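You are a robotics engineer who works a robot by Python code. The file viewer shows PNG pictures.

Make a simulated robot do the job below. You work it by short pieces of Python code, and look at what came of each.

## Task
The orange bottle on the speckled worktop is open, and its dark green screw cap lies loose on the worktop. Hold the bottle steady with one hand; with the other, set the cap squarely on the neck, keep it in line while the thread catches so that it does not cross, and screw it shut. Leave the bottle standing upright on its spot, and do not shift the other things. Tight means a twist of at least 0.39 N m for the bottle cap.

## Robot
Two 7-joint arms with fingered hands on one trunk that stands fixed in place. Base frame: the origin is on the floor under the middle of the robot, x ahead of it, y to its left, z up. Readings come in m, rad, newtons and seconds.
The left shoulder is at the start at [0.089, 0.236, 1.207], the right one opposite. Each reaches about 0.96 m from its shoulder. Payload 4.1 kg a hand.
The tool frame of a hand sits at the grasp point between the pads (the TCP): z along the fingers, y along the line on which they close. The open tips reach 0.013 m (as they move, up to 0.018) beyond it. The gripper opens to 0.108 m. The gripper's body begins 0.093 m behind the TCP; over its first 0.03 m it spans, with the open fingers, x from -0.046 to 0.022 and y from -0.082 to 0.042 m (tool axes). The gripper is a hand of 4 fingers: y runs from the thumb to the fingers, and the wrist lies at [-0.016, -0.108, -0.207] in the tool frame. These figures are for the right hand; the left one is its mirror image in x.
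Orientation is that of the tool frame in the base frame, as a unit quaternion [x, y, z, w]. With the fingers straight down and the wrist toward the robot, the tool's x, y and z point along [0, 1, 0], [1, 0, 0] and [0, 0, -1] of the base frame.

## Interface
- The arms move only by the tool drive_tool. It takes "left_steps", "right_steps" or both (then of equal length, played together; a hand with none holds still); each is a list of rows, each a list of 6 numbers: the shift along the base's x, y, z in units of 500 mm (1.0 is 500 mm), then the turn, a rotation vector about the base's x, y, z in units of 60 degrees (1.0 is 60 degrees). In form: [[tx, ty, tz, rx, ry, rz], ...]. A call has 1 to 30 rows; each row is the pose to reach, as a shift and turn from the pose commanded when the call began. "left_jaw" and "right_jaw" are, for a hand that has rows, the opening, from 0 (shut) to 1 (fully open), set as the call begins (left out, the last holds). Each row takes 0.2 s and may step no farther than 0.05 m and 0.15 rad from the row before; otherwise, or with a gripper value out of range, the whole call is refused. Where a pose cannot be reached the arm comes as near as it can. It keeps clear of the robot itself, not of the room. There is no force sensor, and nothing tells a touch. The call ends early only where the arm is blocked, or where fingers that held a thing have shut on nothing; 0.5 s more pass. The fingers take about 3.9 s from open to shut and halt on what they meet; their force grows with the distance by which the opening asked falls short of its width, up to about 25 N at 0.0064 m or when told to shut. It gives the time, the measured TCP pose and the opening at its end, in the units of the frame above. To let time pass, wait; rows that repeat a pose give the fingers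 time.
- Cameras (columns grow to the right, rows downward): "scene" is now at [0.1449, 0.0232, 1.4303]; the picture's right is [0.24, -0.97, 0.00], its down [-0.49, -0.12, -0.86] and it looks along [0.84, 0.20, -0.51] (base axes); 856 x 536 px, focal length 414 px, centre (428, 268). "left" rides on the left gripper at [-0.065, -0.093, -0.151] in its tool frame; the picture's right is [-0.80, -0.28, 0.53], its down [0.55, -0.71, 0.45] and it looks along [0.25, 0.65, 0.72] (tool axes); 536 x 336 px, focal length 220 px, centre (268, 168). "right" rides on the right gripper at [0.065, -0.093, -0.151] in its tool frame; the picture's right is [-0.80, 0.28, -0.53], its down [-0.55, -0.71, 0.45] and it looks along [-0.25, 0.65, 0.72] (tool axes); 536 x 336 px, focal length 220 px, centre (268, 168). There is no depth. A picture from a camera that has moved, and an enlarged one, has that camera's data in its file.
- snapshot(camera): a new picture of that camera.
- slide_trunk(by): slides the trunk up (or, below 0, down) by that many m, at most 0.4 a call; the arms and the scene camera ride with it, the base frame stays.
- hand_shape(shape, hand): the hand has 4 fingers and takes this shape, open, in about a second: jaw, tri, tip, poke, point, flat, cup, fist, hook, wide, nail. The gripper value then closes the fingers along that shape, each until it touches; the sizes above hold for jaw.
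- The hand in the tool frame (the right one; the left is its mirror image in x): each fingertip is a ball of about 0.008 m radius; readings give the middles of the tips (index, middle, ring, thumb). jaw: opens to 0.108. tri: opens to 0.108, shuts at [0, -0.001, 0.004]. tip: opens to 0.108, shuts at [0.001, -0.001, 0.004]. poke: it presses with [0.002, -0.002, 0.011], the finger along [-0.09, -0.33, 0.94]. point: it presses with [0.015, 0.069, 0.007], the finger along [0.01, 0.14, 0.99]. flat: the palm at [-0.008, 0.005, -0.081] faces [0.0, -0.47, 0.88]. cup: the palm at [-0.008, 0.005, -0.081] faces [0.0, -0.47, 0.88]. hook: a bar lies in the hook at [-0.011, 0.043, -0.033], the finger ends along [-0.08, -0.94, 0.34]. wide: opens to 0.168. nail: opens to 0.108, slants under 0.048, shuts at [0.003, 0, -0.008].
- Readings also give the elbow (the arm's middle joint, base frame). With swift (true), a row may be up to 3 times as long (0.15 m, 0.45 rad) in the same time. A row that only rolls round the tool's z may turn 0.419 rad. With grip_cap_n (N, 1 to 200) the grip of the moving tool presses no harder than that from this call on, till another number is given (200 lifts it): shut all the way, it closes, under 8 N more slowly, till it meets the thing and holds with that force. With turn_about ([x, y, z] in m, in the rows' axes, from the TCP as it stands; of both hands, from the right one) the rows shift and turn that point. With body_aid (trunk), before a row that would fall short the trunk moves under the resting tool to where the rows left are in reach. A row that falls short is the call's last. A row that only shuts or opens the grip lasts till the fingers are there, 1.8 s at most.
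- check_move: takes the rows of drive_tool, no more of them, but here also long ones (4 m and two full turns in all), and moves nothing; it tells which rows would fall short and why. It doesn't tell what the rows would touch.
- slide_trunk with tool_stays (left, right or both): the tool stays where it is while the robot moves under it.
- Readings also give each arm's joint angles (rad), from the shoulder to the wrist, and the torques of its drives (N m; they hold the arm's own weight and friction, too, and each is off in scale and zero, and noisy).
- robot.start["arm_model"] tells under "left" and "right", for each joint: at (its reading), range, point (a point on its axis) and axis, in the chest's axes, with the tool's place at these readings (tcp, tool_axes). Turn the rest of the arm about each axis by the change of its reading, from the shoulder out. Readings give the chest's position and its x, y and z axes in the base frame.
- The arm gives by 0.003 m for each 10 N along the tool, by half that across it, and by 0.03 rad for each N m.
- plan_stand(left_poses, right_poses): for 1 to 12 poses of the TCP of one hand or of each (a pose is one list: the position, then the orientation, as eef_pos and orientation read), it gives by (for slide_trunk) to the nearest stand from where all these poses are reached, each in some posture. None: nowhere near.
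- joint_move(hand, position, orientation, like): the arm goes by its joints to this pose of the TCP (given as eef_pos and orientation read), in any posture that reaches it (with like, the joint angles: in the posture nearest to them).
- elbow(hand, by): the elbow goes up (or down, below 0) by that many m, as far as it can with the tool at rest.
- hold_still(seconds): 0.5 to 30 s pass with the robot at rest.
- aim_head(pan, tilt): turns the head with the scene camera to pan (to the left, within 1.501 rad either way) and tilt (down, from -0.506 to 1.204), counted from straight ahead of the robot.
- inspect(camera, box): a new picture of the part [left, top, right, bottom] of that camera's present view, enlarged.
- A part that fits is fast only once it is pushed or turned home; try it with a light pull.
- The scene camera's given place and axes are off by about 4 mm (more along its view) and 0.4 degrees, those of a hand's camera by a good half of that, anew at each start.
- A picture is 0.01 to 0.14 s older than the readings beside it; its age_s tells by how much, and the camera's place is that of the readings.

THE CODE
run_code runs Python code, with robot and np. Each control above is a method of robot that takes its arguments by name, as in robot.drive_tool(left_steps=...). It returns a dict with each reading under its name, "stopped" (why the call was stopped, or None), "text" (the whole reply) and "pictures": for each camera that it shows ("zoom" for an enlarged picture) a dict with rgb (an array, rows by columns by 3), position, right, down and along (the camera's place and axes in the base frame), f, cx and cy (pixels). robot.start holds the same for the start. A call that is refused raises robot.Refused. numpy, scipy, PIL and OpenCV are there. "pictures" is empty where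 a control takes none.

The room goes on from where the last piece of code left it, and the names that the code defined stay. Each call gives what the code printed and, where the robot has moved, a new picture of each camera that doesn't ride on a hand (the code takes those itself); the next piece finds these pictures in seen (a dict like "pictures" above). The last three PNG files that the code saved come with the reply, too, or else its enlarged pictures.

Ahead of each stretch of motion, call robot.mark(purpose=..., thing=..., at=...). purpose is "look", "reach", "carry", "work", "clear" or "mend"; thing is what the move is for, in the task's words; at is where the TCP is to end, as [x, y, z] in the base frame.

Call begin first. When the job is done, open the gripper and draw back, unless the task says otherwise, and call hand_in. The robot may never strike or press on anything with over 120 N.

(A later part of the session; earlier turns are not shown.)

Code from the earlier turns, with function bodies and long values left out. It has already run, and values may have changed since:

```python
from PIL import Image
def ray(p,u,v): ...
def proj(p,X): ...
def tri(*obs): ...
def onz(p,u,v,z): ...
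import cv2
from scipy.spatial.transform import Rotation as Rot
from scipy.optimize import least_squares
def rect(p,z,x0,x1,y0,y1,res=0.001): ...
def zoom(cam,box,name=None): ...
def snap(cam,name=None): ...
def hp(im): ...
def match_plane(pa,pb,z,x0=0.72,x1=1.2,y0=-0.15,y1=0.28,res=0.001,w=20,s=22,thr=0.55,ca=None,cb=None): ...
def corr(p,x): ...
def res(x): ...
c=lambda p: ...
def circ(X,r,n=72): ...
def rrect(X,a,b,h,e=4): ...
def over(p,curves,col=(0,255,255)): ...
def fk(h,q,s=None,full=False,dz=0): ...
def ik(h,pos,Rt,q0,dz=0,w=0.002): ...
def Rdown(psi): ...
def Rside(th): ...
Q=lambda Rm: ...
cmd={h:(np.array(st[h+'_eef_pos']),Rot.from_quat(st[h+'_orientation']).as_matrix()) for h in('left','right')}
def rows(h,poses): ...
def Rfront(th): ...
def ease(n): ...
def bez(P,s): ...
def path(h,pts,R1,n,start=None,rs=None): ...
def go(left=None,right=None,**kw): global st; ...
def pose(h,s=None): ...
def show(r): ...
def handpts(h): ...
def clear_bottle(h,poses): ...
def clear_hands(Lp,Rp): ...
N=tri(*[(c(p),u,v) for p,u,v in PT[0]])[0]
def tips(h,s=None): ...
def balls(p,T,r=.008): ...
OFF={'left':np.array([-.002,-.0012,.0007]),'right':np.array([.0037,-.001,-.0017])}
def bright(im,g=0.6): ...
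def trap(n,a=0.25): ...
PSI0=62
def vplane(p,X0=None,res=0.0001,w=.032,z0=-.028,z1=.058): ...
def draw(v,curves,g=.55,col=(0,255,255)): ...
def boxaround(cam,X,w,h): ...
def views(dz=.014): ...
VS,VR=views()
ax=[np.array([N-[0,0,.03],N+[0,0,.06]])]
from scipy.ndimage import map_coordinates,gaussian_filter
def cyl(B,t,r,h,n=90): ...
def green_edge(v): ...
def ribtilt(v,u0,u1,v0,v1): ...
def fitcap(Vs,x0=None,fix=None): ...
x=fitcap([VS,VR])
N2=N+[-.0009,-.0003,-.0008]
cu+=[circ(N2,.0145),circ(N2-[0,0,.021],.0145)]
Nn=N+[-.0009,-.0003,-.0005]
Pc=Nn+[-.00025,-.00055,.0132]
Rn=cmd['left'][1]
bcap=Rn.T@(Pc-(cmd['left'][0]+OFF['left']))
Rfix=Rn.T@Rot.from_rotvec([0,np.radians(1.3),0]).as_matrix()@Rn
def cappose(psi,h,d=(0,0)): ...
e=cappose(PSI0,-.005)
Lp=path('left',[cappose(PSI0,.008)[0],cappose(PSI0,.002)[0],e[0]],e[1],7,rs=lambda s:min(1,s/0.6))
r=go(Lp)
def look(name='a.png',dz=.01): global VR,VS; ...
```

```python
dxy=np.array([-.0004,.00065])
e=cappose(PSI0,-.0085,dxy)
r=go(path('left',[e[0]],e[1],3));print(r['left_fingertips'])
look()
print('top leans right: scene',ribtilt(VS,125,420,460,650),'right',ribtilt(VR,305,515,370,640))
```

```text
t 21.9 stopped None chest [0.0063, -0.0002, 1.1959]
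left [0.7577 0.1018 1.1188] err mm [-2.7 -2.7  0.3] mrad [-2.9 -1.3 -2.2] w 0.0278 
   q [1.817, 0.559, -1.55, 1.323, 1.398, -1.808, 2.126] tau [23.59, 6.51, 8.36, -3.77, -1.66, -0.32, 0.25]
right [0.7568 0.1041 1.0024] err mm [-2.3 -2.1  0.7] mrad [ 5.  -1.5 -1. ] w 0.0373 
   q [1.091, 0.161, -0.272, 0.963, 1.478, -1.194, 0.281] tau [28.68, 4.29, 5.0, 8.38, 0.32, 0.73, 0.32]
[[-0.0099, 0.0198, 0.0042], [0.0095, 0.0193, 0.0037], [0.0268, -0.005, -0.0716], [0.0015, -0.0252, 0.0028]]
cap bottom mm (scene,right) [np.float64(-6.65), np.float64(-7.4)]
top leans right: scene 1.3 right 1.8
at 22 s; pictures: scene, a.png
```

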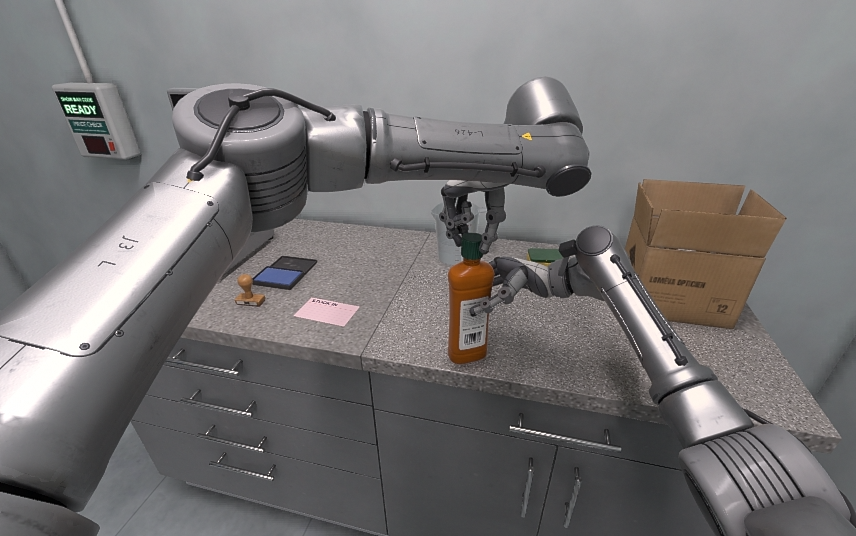

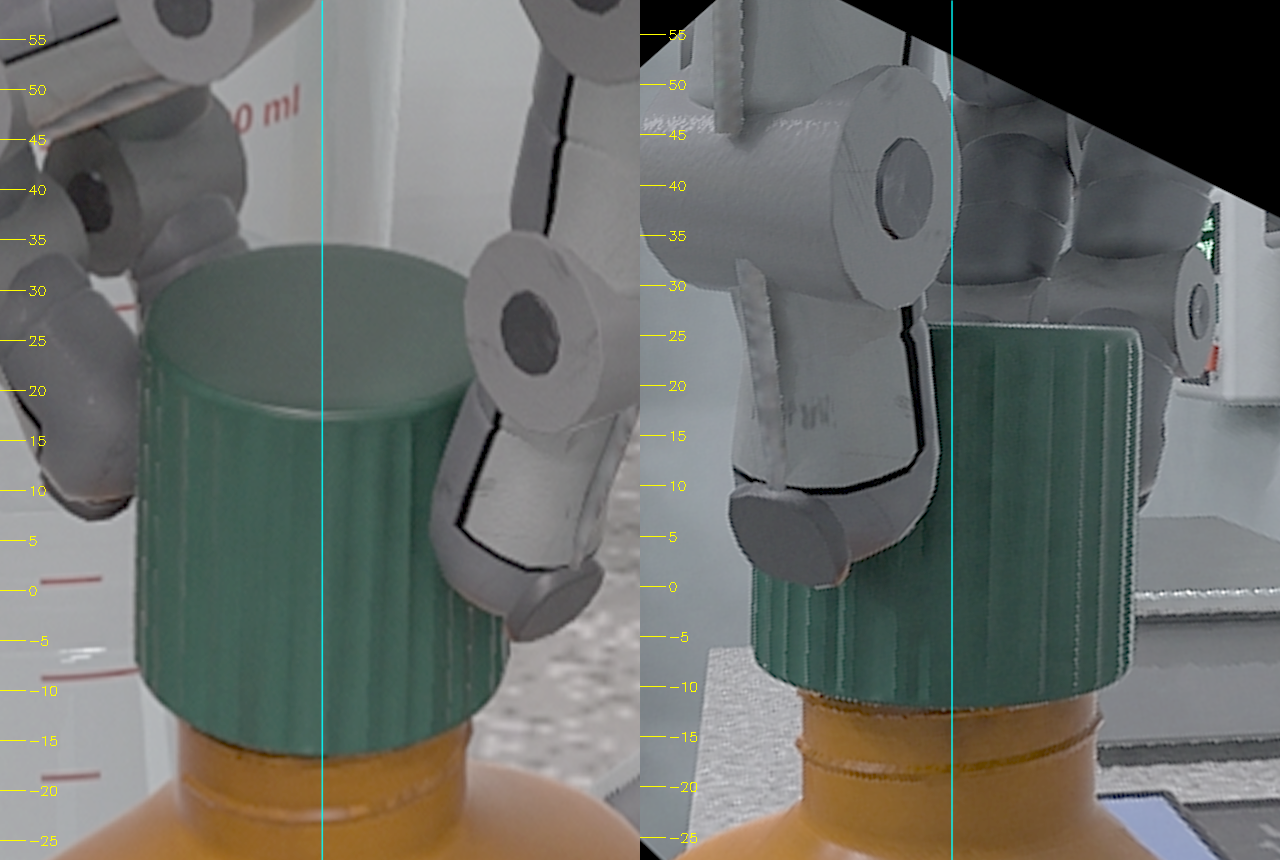

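```python
def refit(psi,off,t):
    global bcap,Rfix
    Rn=cmd['left'][1];bcap=Rn.T@(Nn+np.array(off)-(cmd['left'][0]+OFF['left']))
    Rfix=Rdown(psi).T@Rot.from_rotvec(np.radians([t[1],-t[0],0])).as_matrix()@Rn
    print(bcap,np.degrees(Rot.from_matrix(Rfix).as_rotvec()))
refit(PSI0,[-.0008,-.0001,-.007],[1.45,-1.1])
e=cappose(PSI0,-.0102)
r=go(path('left',[e[0]],e[1],4));print(r['left_fingertips'])
look()
print('top leans right: scene',ribtilt(VS,125,420,490,680),'right',ribtilt(VR,305,515,400,670))
```

```text
[ 0.0007 -0.0018  0.0241] [ 0.9007 -0.6488  0.0125]
t 23.2 stopped None chest [0.0064, -0.0002, 1.1959]
left [0.7602 0.1024 1.116 ] err mm [-0.4 -2.7  0.7] mrad [ 5.6  6.  -4. ] w 0.0277 
   q [1.808, 0.576, -1.546, 1.354, 1.384, -1.794, 2.154] tau [24.11, 6.22, 8.31, -4.07, -1.66, -0.44, 0.15]
right [0.7568 0.1042 1.0024] err mm [-2.3 -2.   0.7] mrad [ 1.7 -1.7 -2.1] w 0.0365 
   q [1.091, 0.161, -0.272, 0.963, 1.478, -1.194, 0.281] tau [28.91, 4.32, 5.75, 7.67, 0.33, 0.65, 0.34]
[[-0.0099, 0.0198, 0.0042], [0.0095, 0.0193, 0.0037], [0.0268, -0.005, -0.0716], [0.0015, -0.0252, 0.0028]]
cap bottom mm (scene,right) [np.float64(-9.95), np.float64(-10.53)]
top leans right: scene -0.0 right -0.0
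at 23 s; pictures: scene, a.png
```

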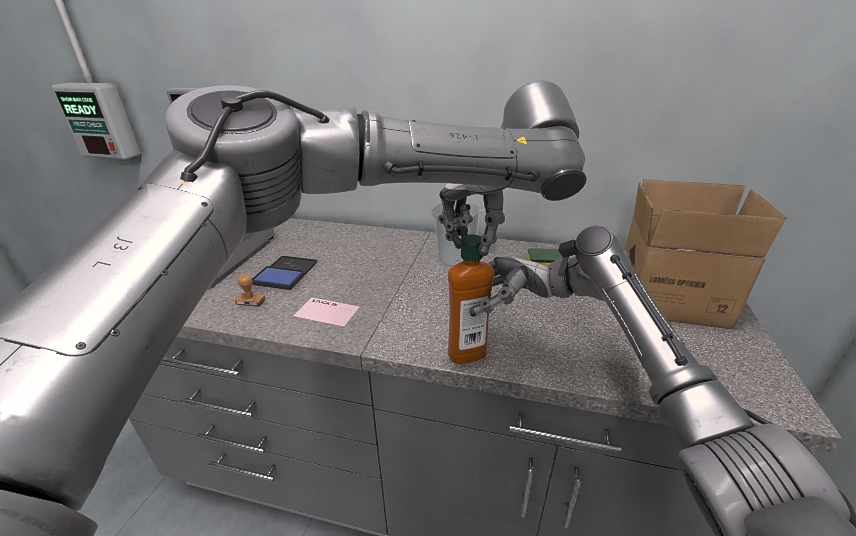

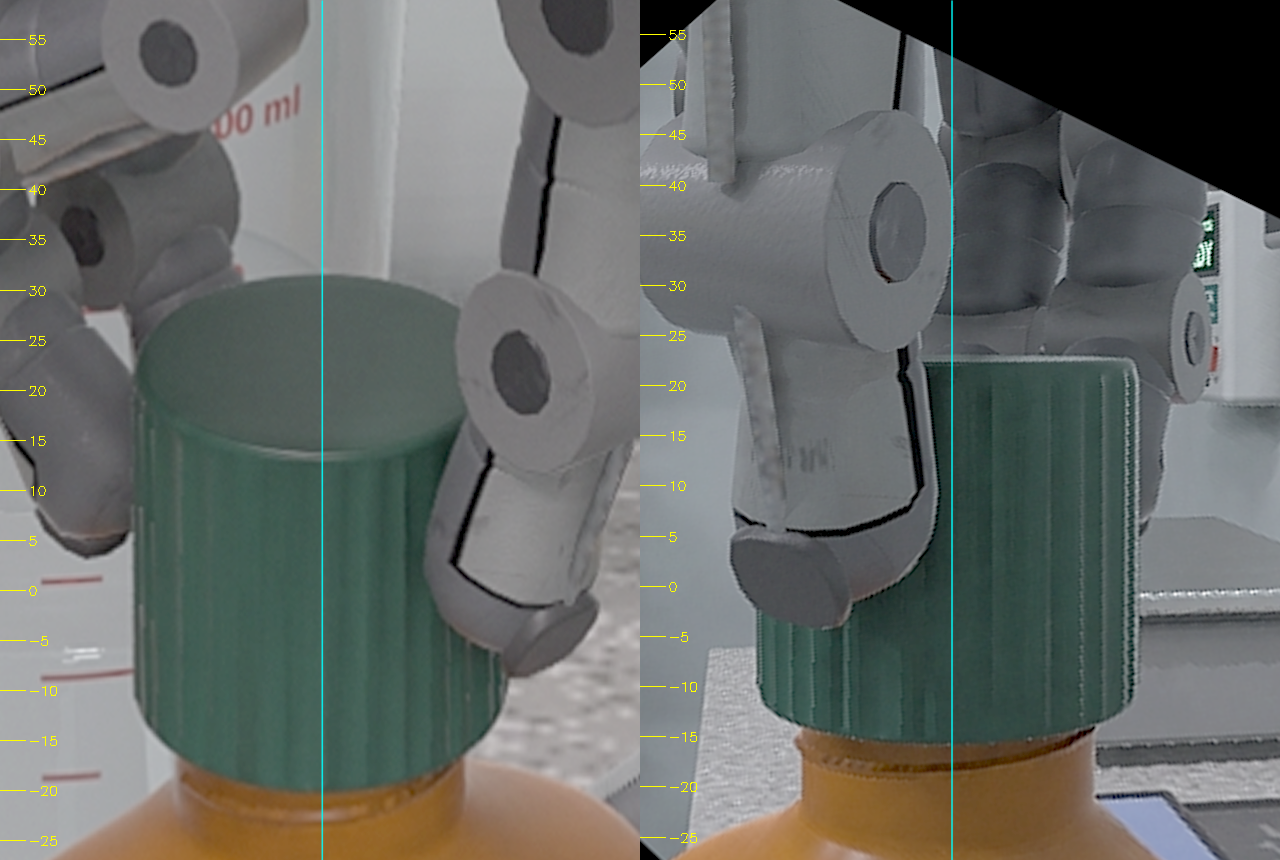

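```python
dxy=np.array([.0002,-.0001])
e=cappose(PSI0,-.0132,dxy)
r=go(path('left',[e[0]],e[1],3));print(r['left_fingertips'])
look()
print('top leans right: scene',ribtilt(VS,125,420,510,700),'right',ribtilt(VR,305,515,420,690))
```

```text
t 24.3 stopped None chest [0.006, -0.0003, 1.1959]
left [0.7586 0.1027 1.115 ] err mm [-2.2 -2.3  2.7] mrad [ 5.1  4.  -4. ] w 0.0287 
   q [1.806, 0.572, -1.546, 1.349, 1.382, -1.792, 2.15] tau [21.78, 5.91, 6.66, -3.49, -1.47, -0.11, 0.22]
right [0.7569 0.1042 1.0023] err mm [-2.2 -2.   0.6] mrad [ 3.1  0.7 -2.4] w 0.0365 
   q [1.093, 0.159, -0.271, 0.96, 1.48, -1.194, 0.279] tau [29.89, 4.12, 5.18, 7.85, 0.66, 0.2, 0.18]
[[-0.0097, 0.0186, 0.0035], [0.0103, 0.0201, 0.003], [0.0268, -0.005, -0.0716], [0.0015, -0.0252, 0.0028]]
cap bottom mm (scene,right) [np.float64(-9.85), np.float64(-10.64)]
top leans right: scene -0.0 right -0.0
at 24 s; pictures: scene, a.png
```

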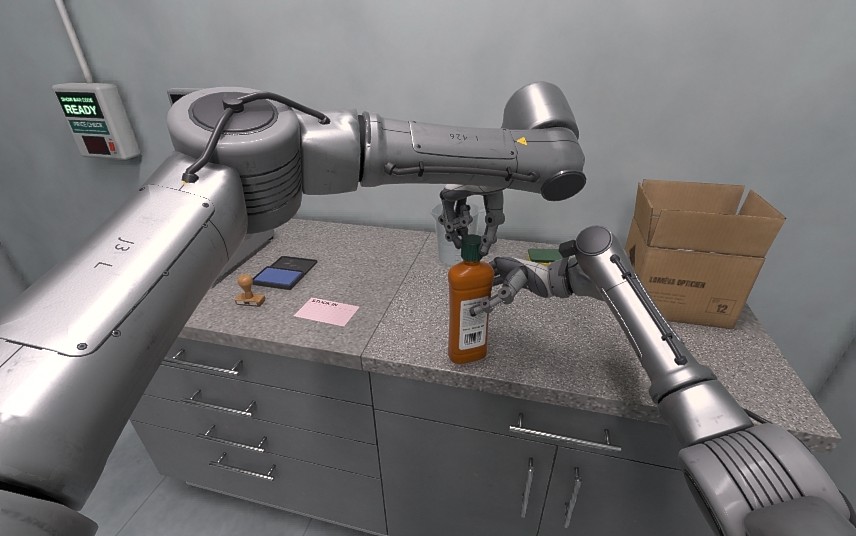

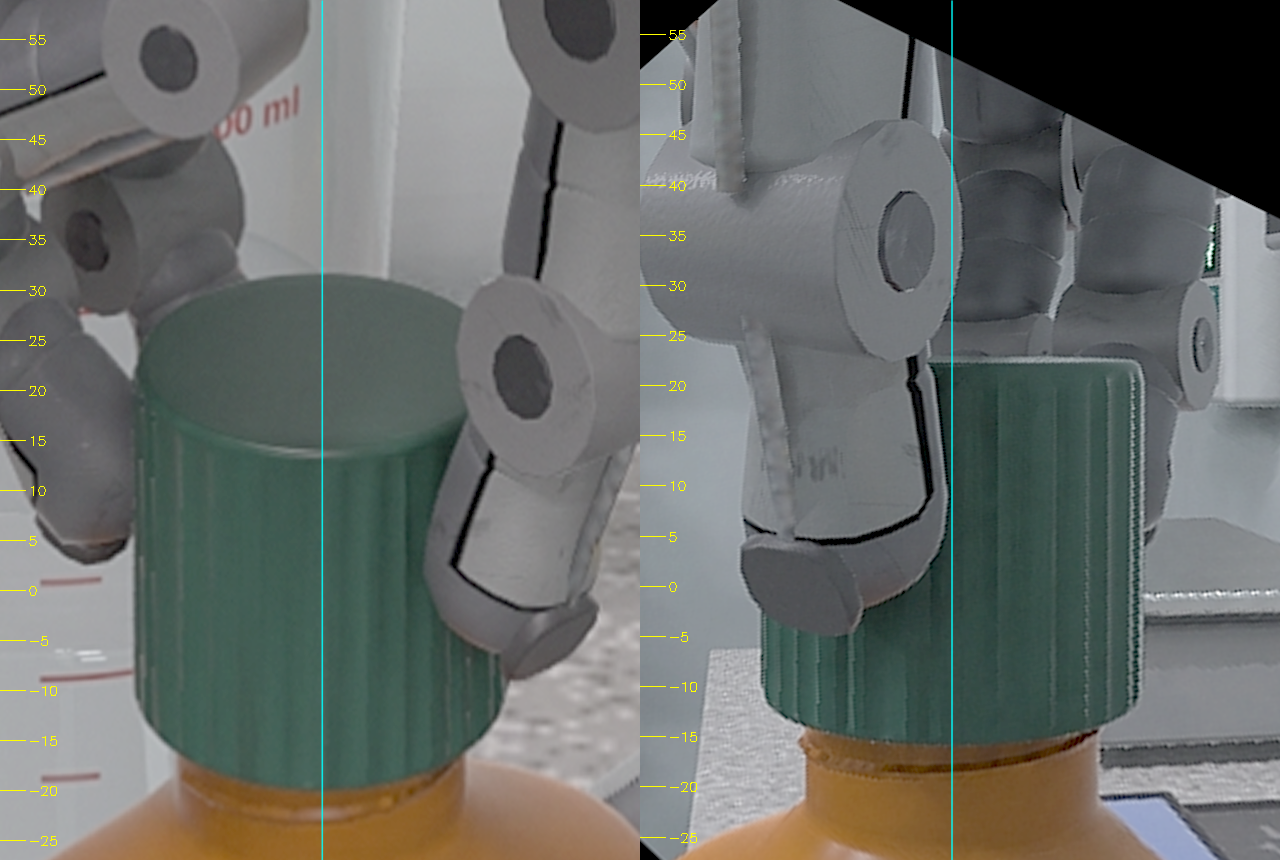

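```python
psi=PSI0;hc=-.0132
def turn(to,n,pitch=.004,dh=0,prof=None,**kw):
    global psi,hc
    h1=hc+pitch*(to-psi)/360+dh
    Lp=[cappose(psi+(to-psi)*s,hc+(h1-hc)*s,dxy) for s in (trap(n,.25) if prof is None else prof)]
    r=go(Lp,**kw);psi=to;hc=h1;print(r['left_fingertips'],r['right_fingertips']);return r
robot.mark(purpose='work',thing='dark green screw cap',at=(cappose(-90,-.015)[0]+OFF['left']).tolist())
r=turn(2,12)
look()
print('top leans right: scene',ribtilt(VS,125,520,510,700),'right',ribtilt(VR,110,515,420,690))
```

```text
t 27.2 stopped None chest [0.0059, 0.0008, 1.1963]
left [0.7584 0.1018 1.115 ] err mm [-3.1 -1.1  3.4] mrad [ 1.8 -5.6  3.5] w 0.0288 
   q [1.716, 0.852, -1.484, 1.672, 1.216, -1.23, 1.328] tau [19.44, 4.77, 8.5, -2.76, -1.02, 0.24, 0.12]
right [0.7566 0.1045 1.0023] err mm [-2.5 -1.7  0.6] mrad [ 3.1  0.7 -2.4] w 0.0365 
   q [1.091, 0.159, -0.272, 0.962, 1.478, -1.192, 0.281] tau [29.69, 3.99, 5.8, 8.57, 0.65, 0.73, 0.27]
[[-0.0091, 0.0198, 0.0045], [0.0103, 0.0201, 0.003], [0.0268, -0.005, -0.0716], [0.0015, -0.0252, 0.0028]] [[0.0101, 0.0265, 0.004], [-0.0093, 0.0266, 0.0042], [-0.0273, 0.026, -0.0005], [-0.0014, -0.0304, 0.0025]]
cap bottom mm (scene,right) [np.float64(-10.92), np.float64(-10.47)]
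top leans right: scene -0.0 right -0.0
at 27 s; pictures: scene, a.png
```

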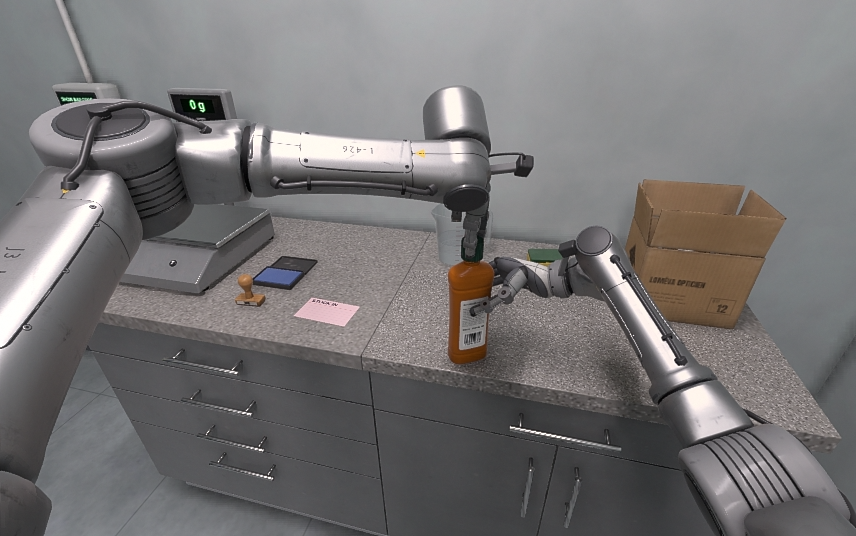

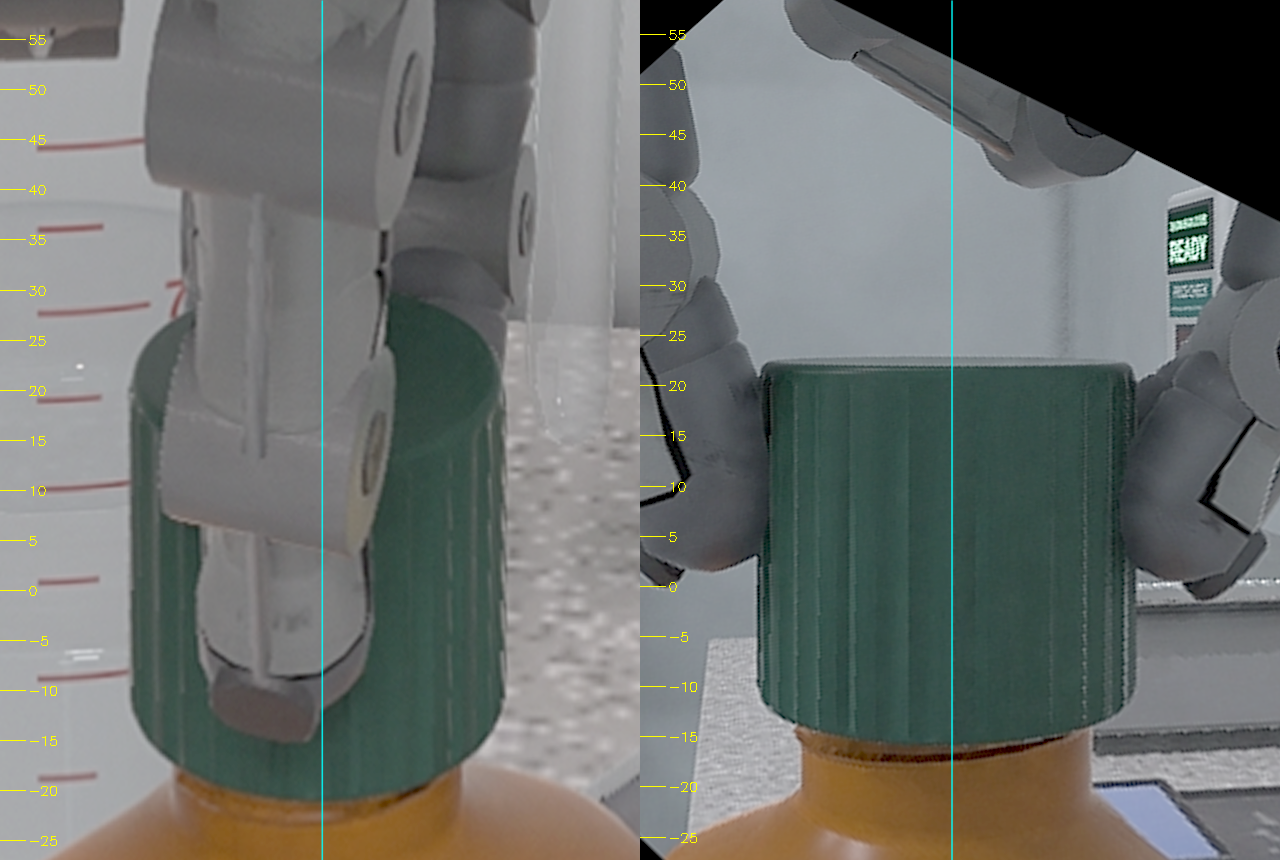

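```python
r=turn(-88,15,pitch=.0054,dh=.0006)
look()
print('top leans right: scene',ribtilt(VS,125,520,510,700),'right',ribtilt(VR,110,515,420,690))
```

```text
t 30.7 stopped None chest [0.0064, 0.0005, 1.1956]
left [0.7583 0.1009 1.1123] err mm [-0.7 -0.3  1.4] mrad [-1.5 -3.6  1.3] w 0.0278 
   q [1.576, 0.696, -1.068, 1.058, 2.032, -1.398, -0.822] tau [22.84, 5.32, 6.96, -0.71, -0.53, 0.25, 0.13]
right [0.7574 0.1053 1.0022] err mm [-1.7 -0.9  0.5] mrad [ 3.1  0.7 -2.4] w 0.036 
   q [1.089, 0.159, -0.271, 0.962, 1.478, -1.192, 0.279] tau [29.79, 3.14, 5.87, 8.73, 0.69, 0.84, 0.31]
[[-0.0082, 0.0191, 0.0038], [0.0101, 0.0183, 0.004], [0.0268, -0.005, -0.0716], [0.0022, -0.0266, 0.0031]] [[0.008, 0.0266, 0.0035], [-0.0102, 0.0264, 0.0044], [-0.0271, 0.0262, -0.0002], [-0.0014, -0.0304, 0.0025]]
cap bottom mm (scene,right) [np.float64(-12.34), np.float64(13.26)]
top leans right: scene -0.0 right -0.0
at 31 s; pictures: scene, a.png
```

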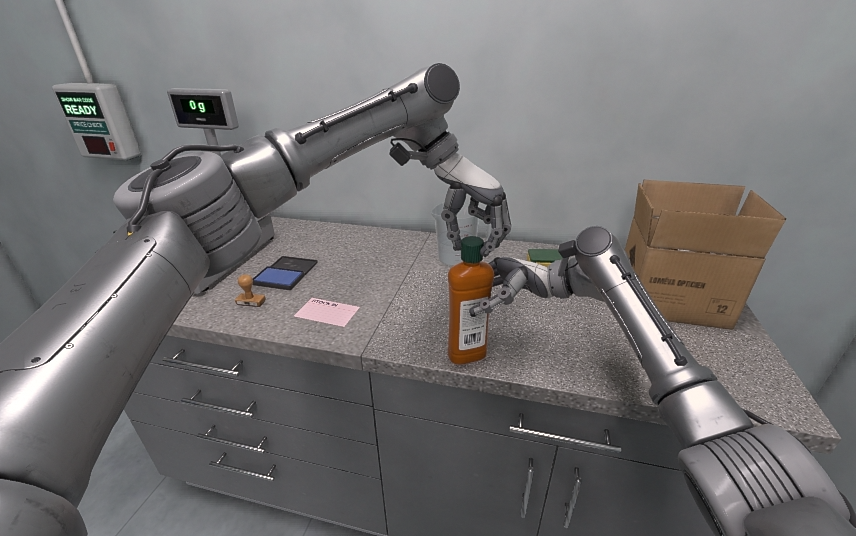

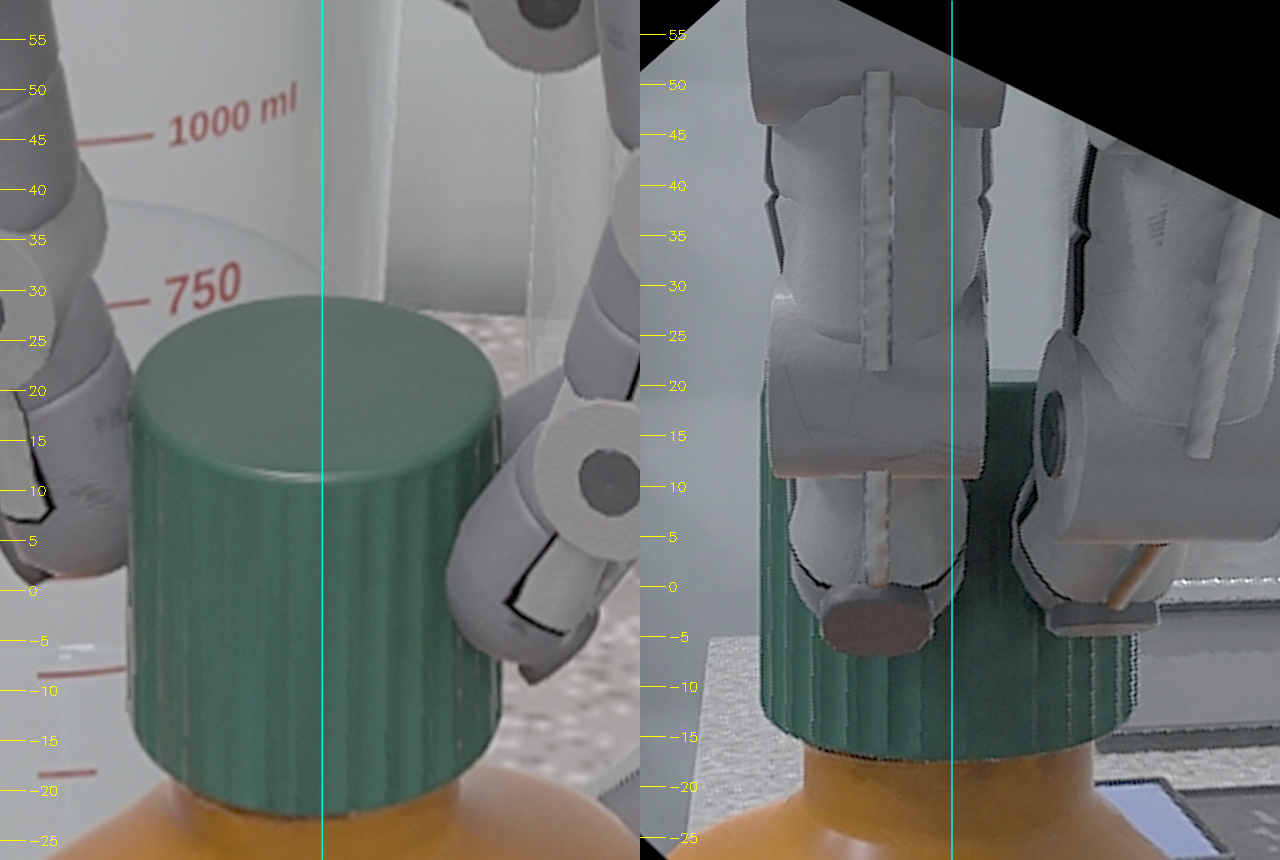

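```python
Rfix=np.eye(3);bcap=np.array([.0007,-.0015,.0238])
def regrip(hnow,to=62,force=14):
    global psi,hc
    e=cappose(to,hnow,dxy)
    robot.mark(purpose='reach',thing='dark green screw cap',at=(e[0]+OFF['left']).tolist())
    go([cmd['left']],left_jaw=0.48)
    p0,R0=cmd['left'];tl=Rot.from_matrix(Rdown(psi).T@R0).as_rotvec()
    for n in(14,24):
        Lp=[(p0+(e[0]-p0)*min(1,(i+1)/2),Rdown(psi+(to-psi)*s)@Rot.from_rotvec(tl*(1-min(1,(i+1)/2))).as_matrix()) for i,s in enumerate(trap(n,.25))]
        try: go(Lp);break
        except robot.Refused as ex: print('refused',ex)
    else: raise RuntimeError
    psi=to;hc=hnow
    r=go([cmd['left']],left_jaw=0.0,grip_cap_n=force);print(r['left_fingertips'])
regrip(-.0125)
look()
```

```text
t 32.4 stopped None chest [0.0077, 0.0013, 1.1975]
left [0.7586 0.0994 1.1114] err mm [-0.4 -1.8  0.5] mrad [ 0.5 -1.6 -0.7] w 0.052 
   q [1.576, 0.696, -1.068, 1.058, 2.032, -1.4, -0.822] tau [24.64, 6.33, 8.75, -0.56, -0.29, 0.42, 0.22]
right [0.7575 0.1054 1.0021] err mm [-1.6 -0.8  0.4] mrad [ 3.9  2.2 -1.9] w 0.036 
   q [1.091, 0.159, -0.271, 0.962, 1.48, -1.192, 0.279] tau [29.88, 4.17, 5.45, 8.42, 0.53, 0.82, 0.38]
t 35.7 stopped None chest [0.007, 0.0002, 1.1947]
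left [0.7586 0.1009 1.1136] err mm [-2.1 -3.4  0.9] mrad [0.  0.  1.6] w 0.052 
   q [1.831, 0.567, -1.588, 1.351, 1.407, -1.775, 2.162] tau [23.27, 5.99, 8.3, -4.43, -1.76, -0.36, 0.07]
right [0.7575 0.1048 1.0021] err mm [-1.6 -1.4  0.4] mrad [ 3.9  2.2 -1.9] w 0.036 
   q [1.091, 0.159, -0.271, 0.963, 1.48, -1.194, 0.281] tau [30.09, 4.6, 5.57, 8.29, 0.58, 0.68, 0.32]
t 37.6 stopped None chest [0.0071, 0.0001, 1.1947]
left [0.7585 0.1009 1.1132] err mm [-2.2 -3.4  0.5] mrad [2.4 1.5 1.6] w 0.0309 
   q [1.829, 0.567, -1.59, 1.353, 1.407, -1.775, 2.162] tau [23.58, 6.71, 8.39, -4.14, -1.83, -0.27, 0.22]
right [0.7576 0.105  1.0021] err mm [-1.5 -1.2  0.4] mrad [ 3.9  2.2 -1.9] w 0.0362 
   q [1.091, 0.159, -0.271, 0.963, 1.48, -1.192, 0.281] tau [29.65, 4.22, 5.47, 8.52, 0.52, 0.75, 0.33]
[[-0.0093, 0.0209, 0.004], [0.0087, 0.0223, 0.0035], [0.0262, -0.0071, -0.0646], [0.0019, -0.0235, 0.003]]
cap bottom mm (scene,right) [np.float64(-12.08), np.float64(-11.7)]
at 38 s; pictures: scene, a.png
```

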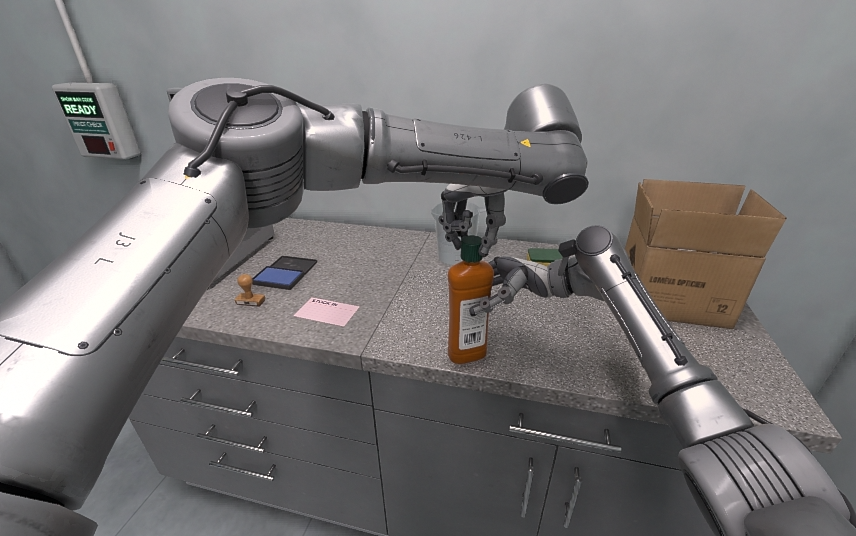

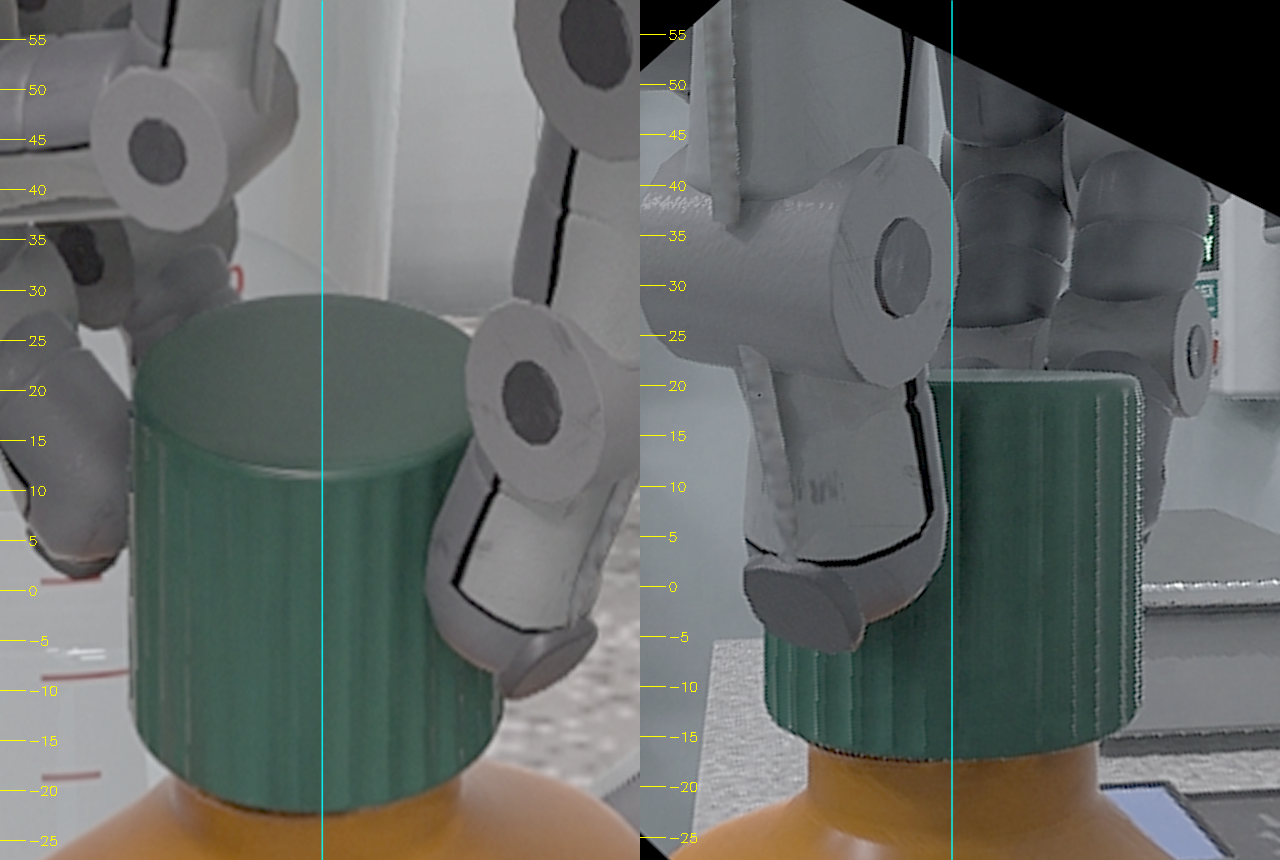

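```python
robot.mark(purpose='work',thing='dark green screw cap',at=(cappose(-88,-.015)[0]+OFF['left']).tolist())
dxy=np.array([.0,.0001])
try: r=turn(-88,17,pitch=.0058,dh=-.0003)
except robot.Refused as ex:
    print(ex); r=turn(-88,24,pitch=.0058,dh=-.0003)
look()
```

```text
t 41.5 stopped None chest [0.0062, 0.0013, 1.1951]
left [0.756  0.1012 1.1098] err mm [-2.5 -0.8 -0.2] mrad [-4.   1.9  1.1] w 0.0296 
   q [1.578, 0.719, -1.091, 1.084, 2.061, -1.365, -0.829] tau [23.8, 4.44, 7.61, -0.66, -0.12, 0.35, 0.17]
right [0.7574 0.1054 1.0022] err mm [-1.7 -0.8  0.5] mrad [ 4.3 -1.9 -6.3] w 0.0357 
   q [1.089, 0.161, -0.271, 0.967, 1.478, -1.192, 0.283] tau [30.29, 3.47, 5.77, 7.69, 0.51, 0.7, 0.32]
[[-0.0101, 0.0212, 0.0043], [0.0098, 0.0213, 0.0041], [0.0268, -0.0054, -0.0706], [0.0019, -0.0235, 0.003]] [[0.008, 0.0251, 0.0035], [-0.0102, 0.0264, 0.0044], [-0.0266, 0.0257, -0.0001], [-0.0031, -0.0307, 0.0031]]
cap bottom mm (scene,right) [np.float64(-14.82), np.float64(11.13)]
at 41 s; pictures: scene, a.png
```

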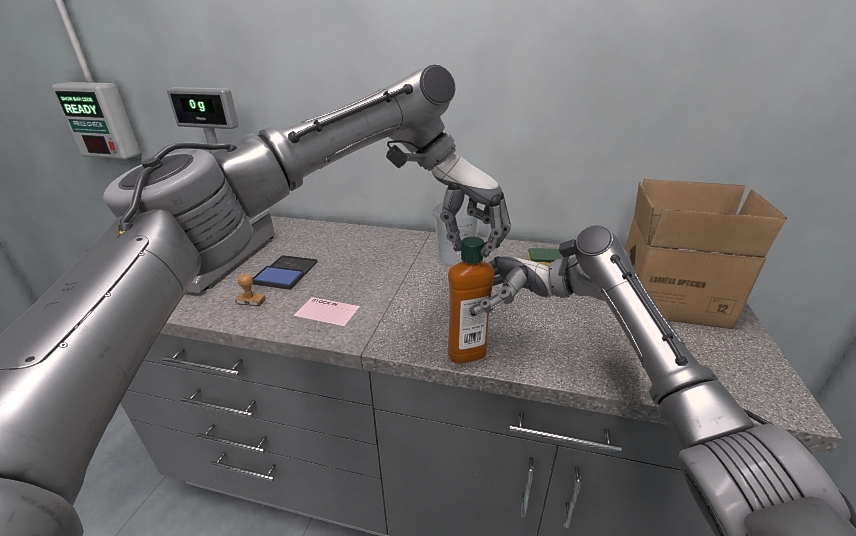

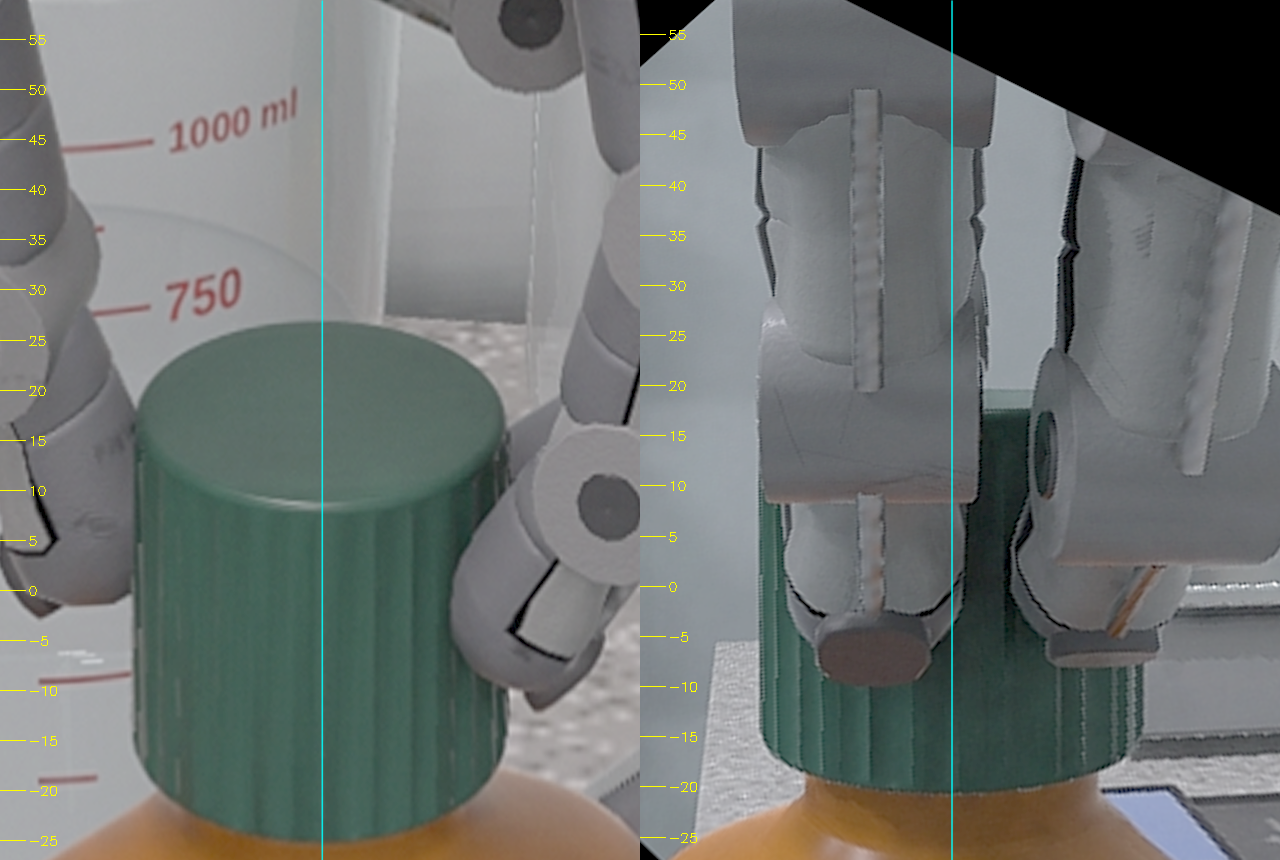

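```python
regrip(-.0148)
robot.mark(purpose='work',thing='dark green screw cap',at=(cappose(-88,-.017)[0]+OFF['left']).tolist())
r=turn(-13,9,pitch=.0058,dh=-.0003)
look()
```

```text
t 43.9 stopped None chest [0.0066, 0.0013, 1.1951]
left [0.7565 0.1011 1.1101] err mm [-2.  -0.9  0.1] mrad [-2.   2.   3.1] w 0.0519 
   q [1.578, 0.717, -1.091, 1.084, 2.058, -1.365, -0.826] tau [24.46, 5.54, 8.63, -0.22, -0.25, 0.54, 0.24]
right [0.7576 0.1056 1.0021] err mm [-1.5 -0.6  0.4] mrad [ 4.   0.2 -0.9] w 0.0357 
   q [1.091, 0.161, -0.271, 0.965, 1.478, -1.194, 0.284] tau [30.03, 4.22, 5.9, 8.2, 0.54, 0.69, 0.32]
t 48.0 stopped None chest [0.0071, -0.0001, 1.1966]
left [0.7591 0.1006 1.1094] err mm [-1.4 -3.9 -1. ] mrad [-1.5  2.4 -2.2] w 0.0519 
   q [1.848, 0.565, -1.625, 1.353, 1.433, -1.749, 2.168] tau [23.63, 5.95, 8.73, -3.77, -1.66, -0.23, 0.23]
right [0.7575 0.1051 1.0021] err mm [-1.6 -1.1  0.4] mrad [ 4.   0.2 -0.9] w 0.0356 
   q [1.091, 0.159, -0.271, 0.963, 1.478, -1.194, 0.281] tau [30.25, 4.6, 5.96, 8.34, 0.55, 0.72, 0.27]
t 49.9 stopped None chest [0.007, -0.0001, 1.1966]
left [0.7592 0.1026 1.1104] err mm [-1.3 -1.9  0. ] mrad [-1.5  2.4 -2.2] w 0.0303 
   q [1.847, 0.565, -1.625, 1.351, 1.431, -1.749, 2.166] tau [23.45, 5.87, 7.92, -4.16, -1.51, -0.23, 0.13]
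right [0.7575 0.105  1.0021] err mm [-1.6 -1.2  0.4] mrad [ 4.   0.2 -0.9] w 0.0356 
   q [1.091, 0.159, -0.271, 0.963, 1.478, -1.194, 0.281] tau [29.88, 4.48, 5.58, 8.53, 0.54, 0.78, 0.37]
[[-0.0087, 0.0191, 0.0041], [0.0087, 0.0203, 0.0039], [0.0272, -0.0076, -0.0633], [0.0019, -0.0259, 0.0033]]
t 52.2 stopped None chest [0.0075, 0.0004, 1.1963]
left [0.7589 0.1005 1.109 ] err mm [-1.6 -2.   0.1] mrad [-1.9 -4.1  1.5] w 0.0305 
   q [1.742, 0.901, -1.548, 1.689, 1.286, -1.026, 1.077] tau [21.98, 5.88, 9.72, -3.26, -1.38, 0.41, 0.12]
right [0.7576 0.1056 1.0021] err mm [-1.5 -0.6  0.4] mrad [ 4.   0.2 -0.9] w 0.0356 
   q [1.091, 0.159, -0.271, 0.963, 1.478, -1.192, 0.283] tau [29.78, 3.67, 5.74, 8.58, 0.58, 0.77, 0.23]
[[-0.0096, 0.0186, 0.0038], [0.0094, 0.0215, 0.0044], [0.0275, -0.0044, -0.071], [0.0019, -0.0259, 0.0033]] [[0.0095, 0.0249, 0.0055], [-0.009, 0.0259, 0.0038], [-0.0266, 0.0257, -0.0001], [-0.0031, -0.0307, 0.0031]]
cap bottom mm (scene,right) [np.float64(-15.68), np.float64(-15.53)]
at 52 s; pictures: scene, a.png
```

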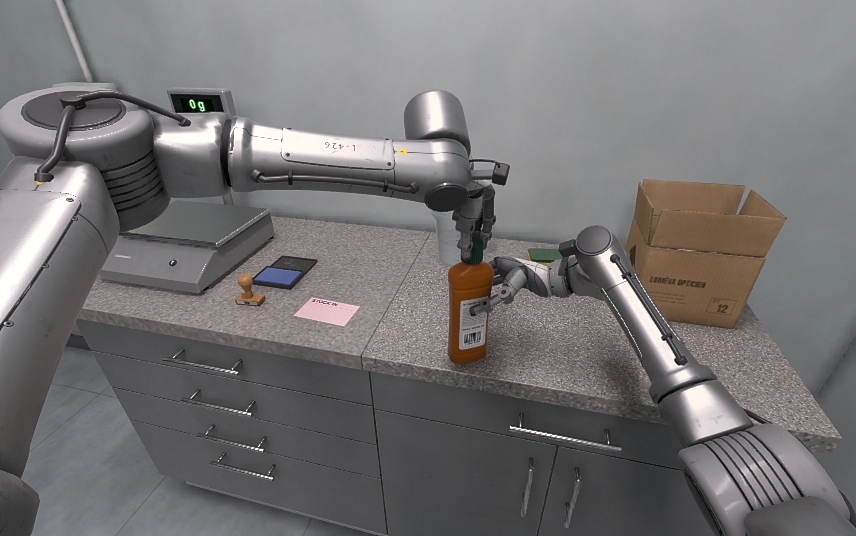

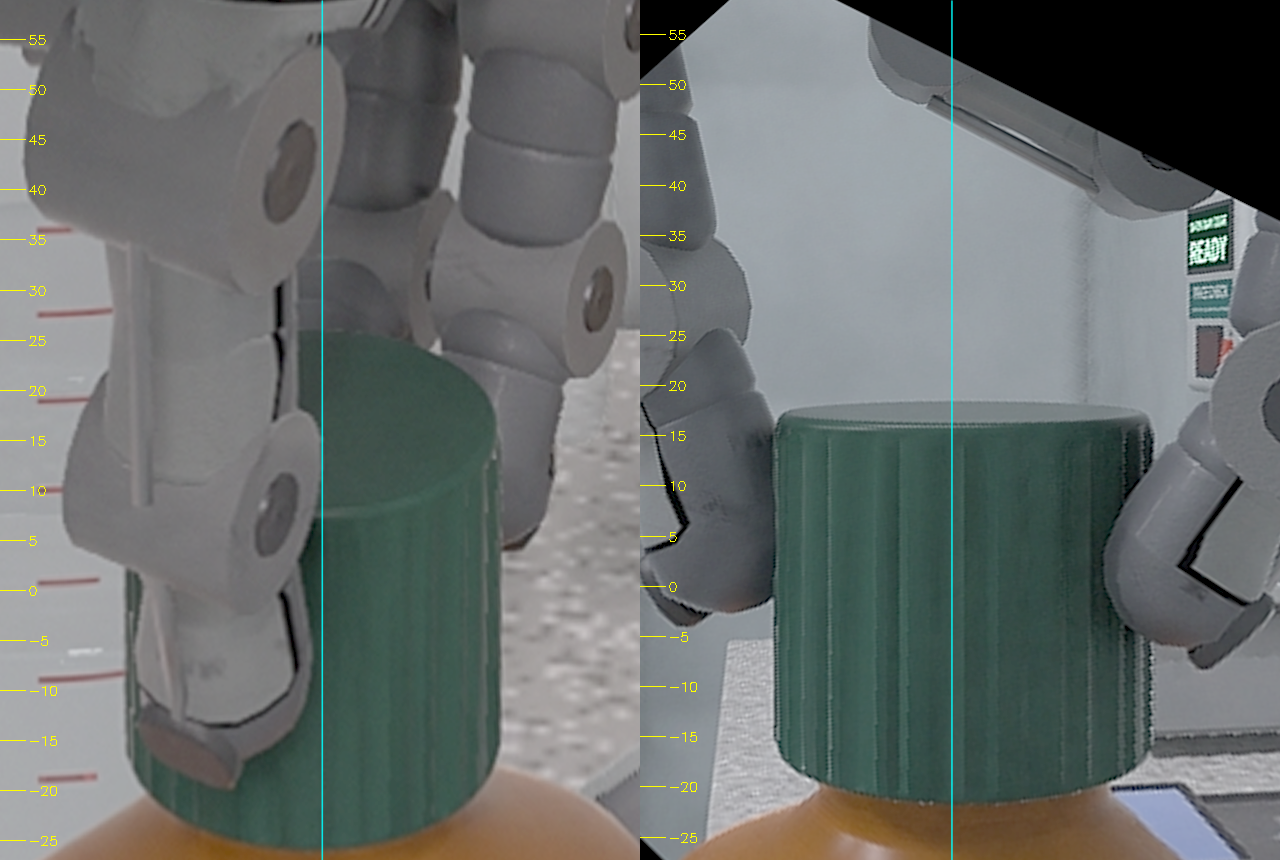

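```python
def taus(k=1):
    return None
LA=zoom('left',[235,160,335,240])
r=turn(-88,9,pitch=.0058)
look()
LB=zoom('left',[235,160,335,240])
Image.fromarray(bright(np.hstack([LA['rgb'],LB['rgb']]),.5)).save('b.png')
print(robot.snapshot(camera='left').keys())
```

```text
t 54.5 stopped None chest [0.0078, 0.0005, 1.1965]
left [0.7565 0.1006 1.1084] err mm [-2.  -1.4  0.7] mrad [-2.  -0.   3.1] w 0.0302 
   q [1.593, 0.724, -1.133, 1.084, 2.091, -1.342, -0.84] tau [24.34, 6.9, 8.23, -1.69, -0.86, 0.47, 0.09]
right [0.7577 0.1058 1.0019] err mm [-1.4 -0.4  0.2] mrad [ 2.1  1.2 -3.9] w 0.0358 
   q [1.091, 0.159, -0.272, 0.963, 1.478, -1.194, 0.284] tau [30.68, 3.95, 5.55, 8.12, 0.62, 0.53, 0.2]
[[-0.0096, 0.0186, 0.0038], [0.0094, 0.0215, 0.0044], [0.0275, -0.0044, -0.071], [0.0019, -0.0259, 0.0033]] [[0.0101, 0.0248, 0.0035], [-0.009, 0.0259, 0.0038], [-0.0266, 0.0257, -0.0001], [-0.0019, -0.0301, 0.0027]]
cap bottom mm (scene,right) [np.float64(-16.44), np.float64(8.47)]
dict_keys(['stopped', 'text', 'taken', 'pictures'])
at 54 s; pictures: scene, a.png, b.png
```

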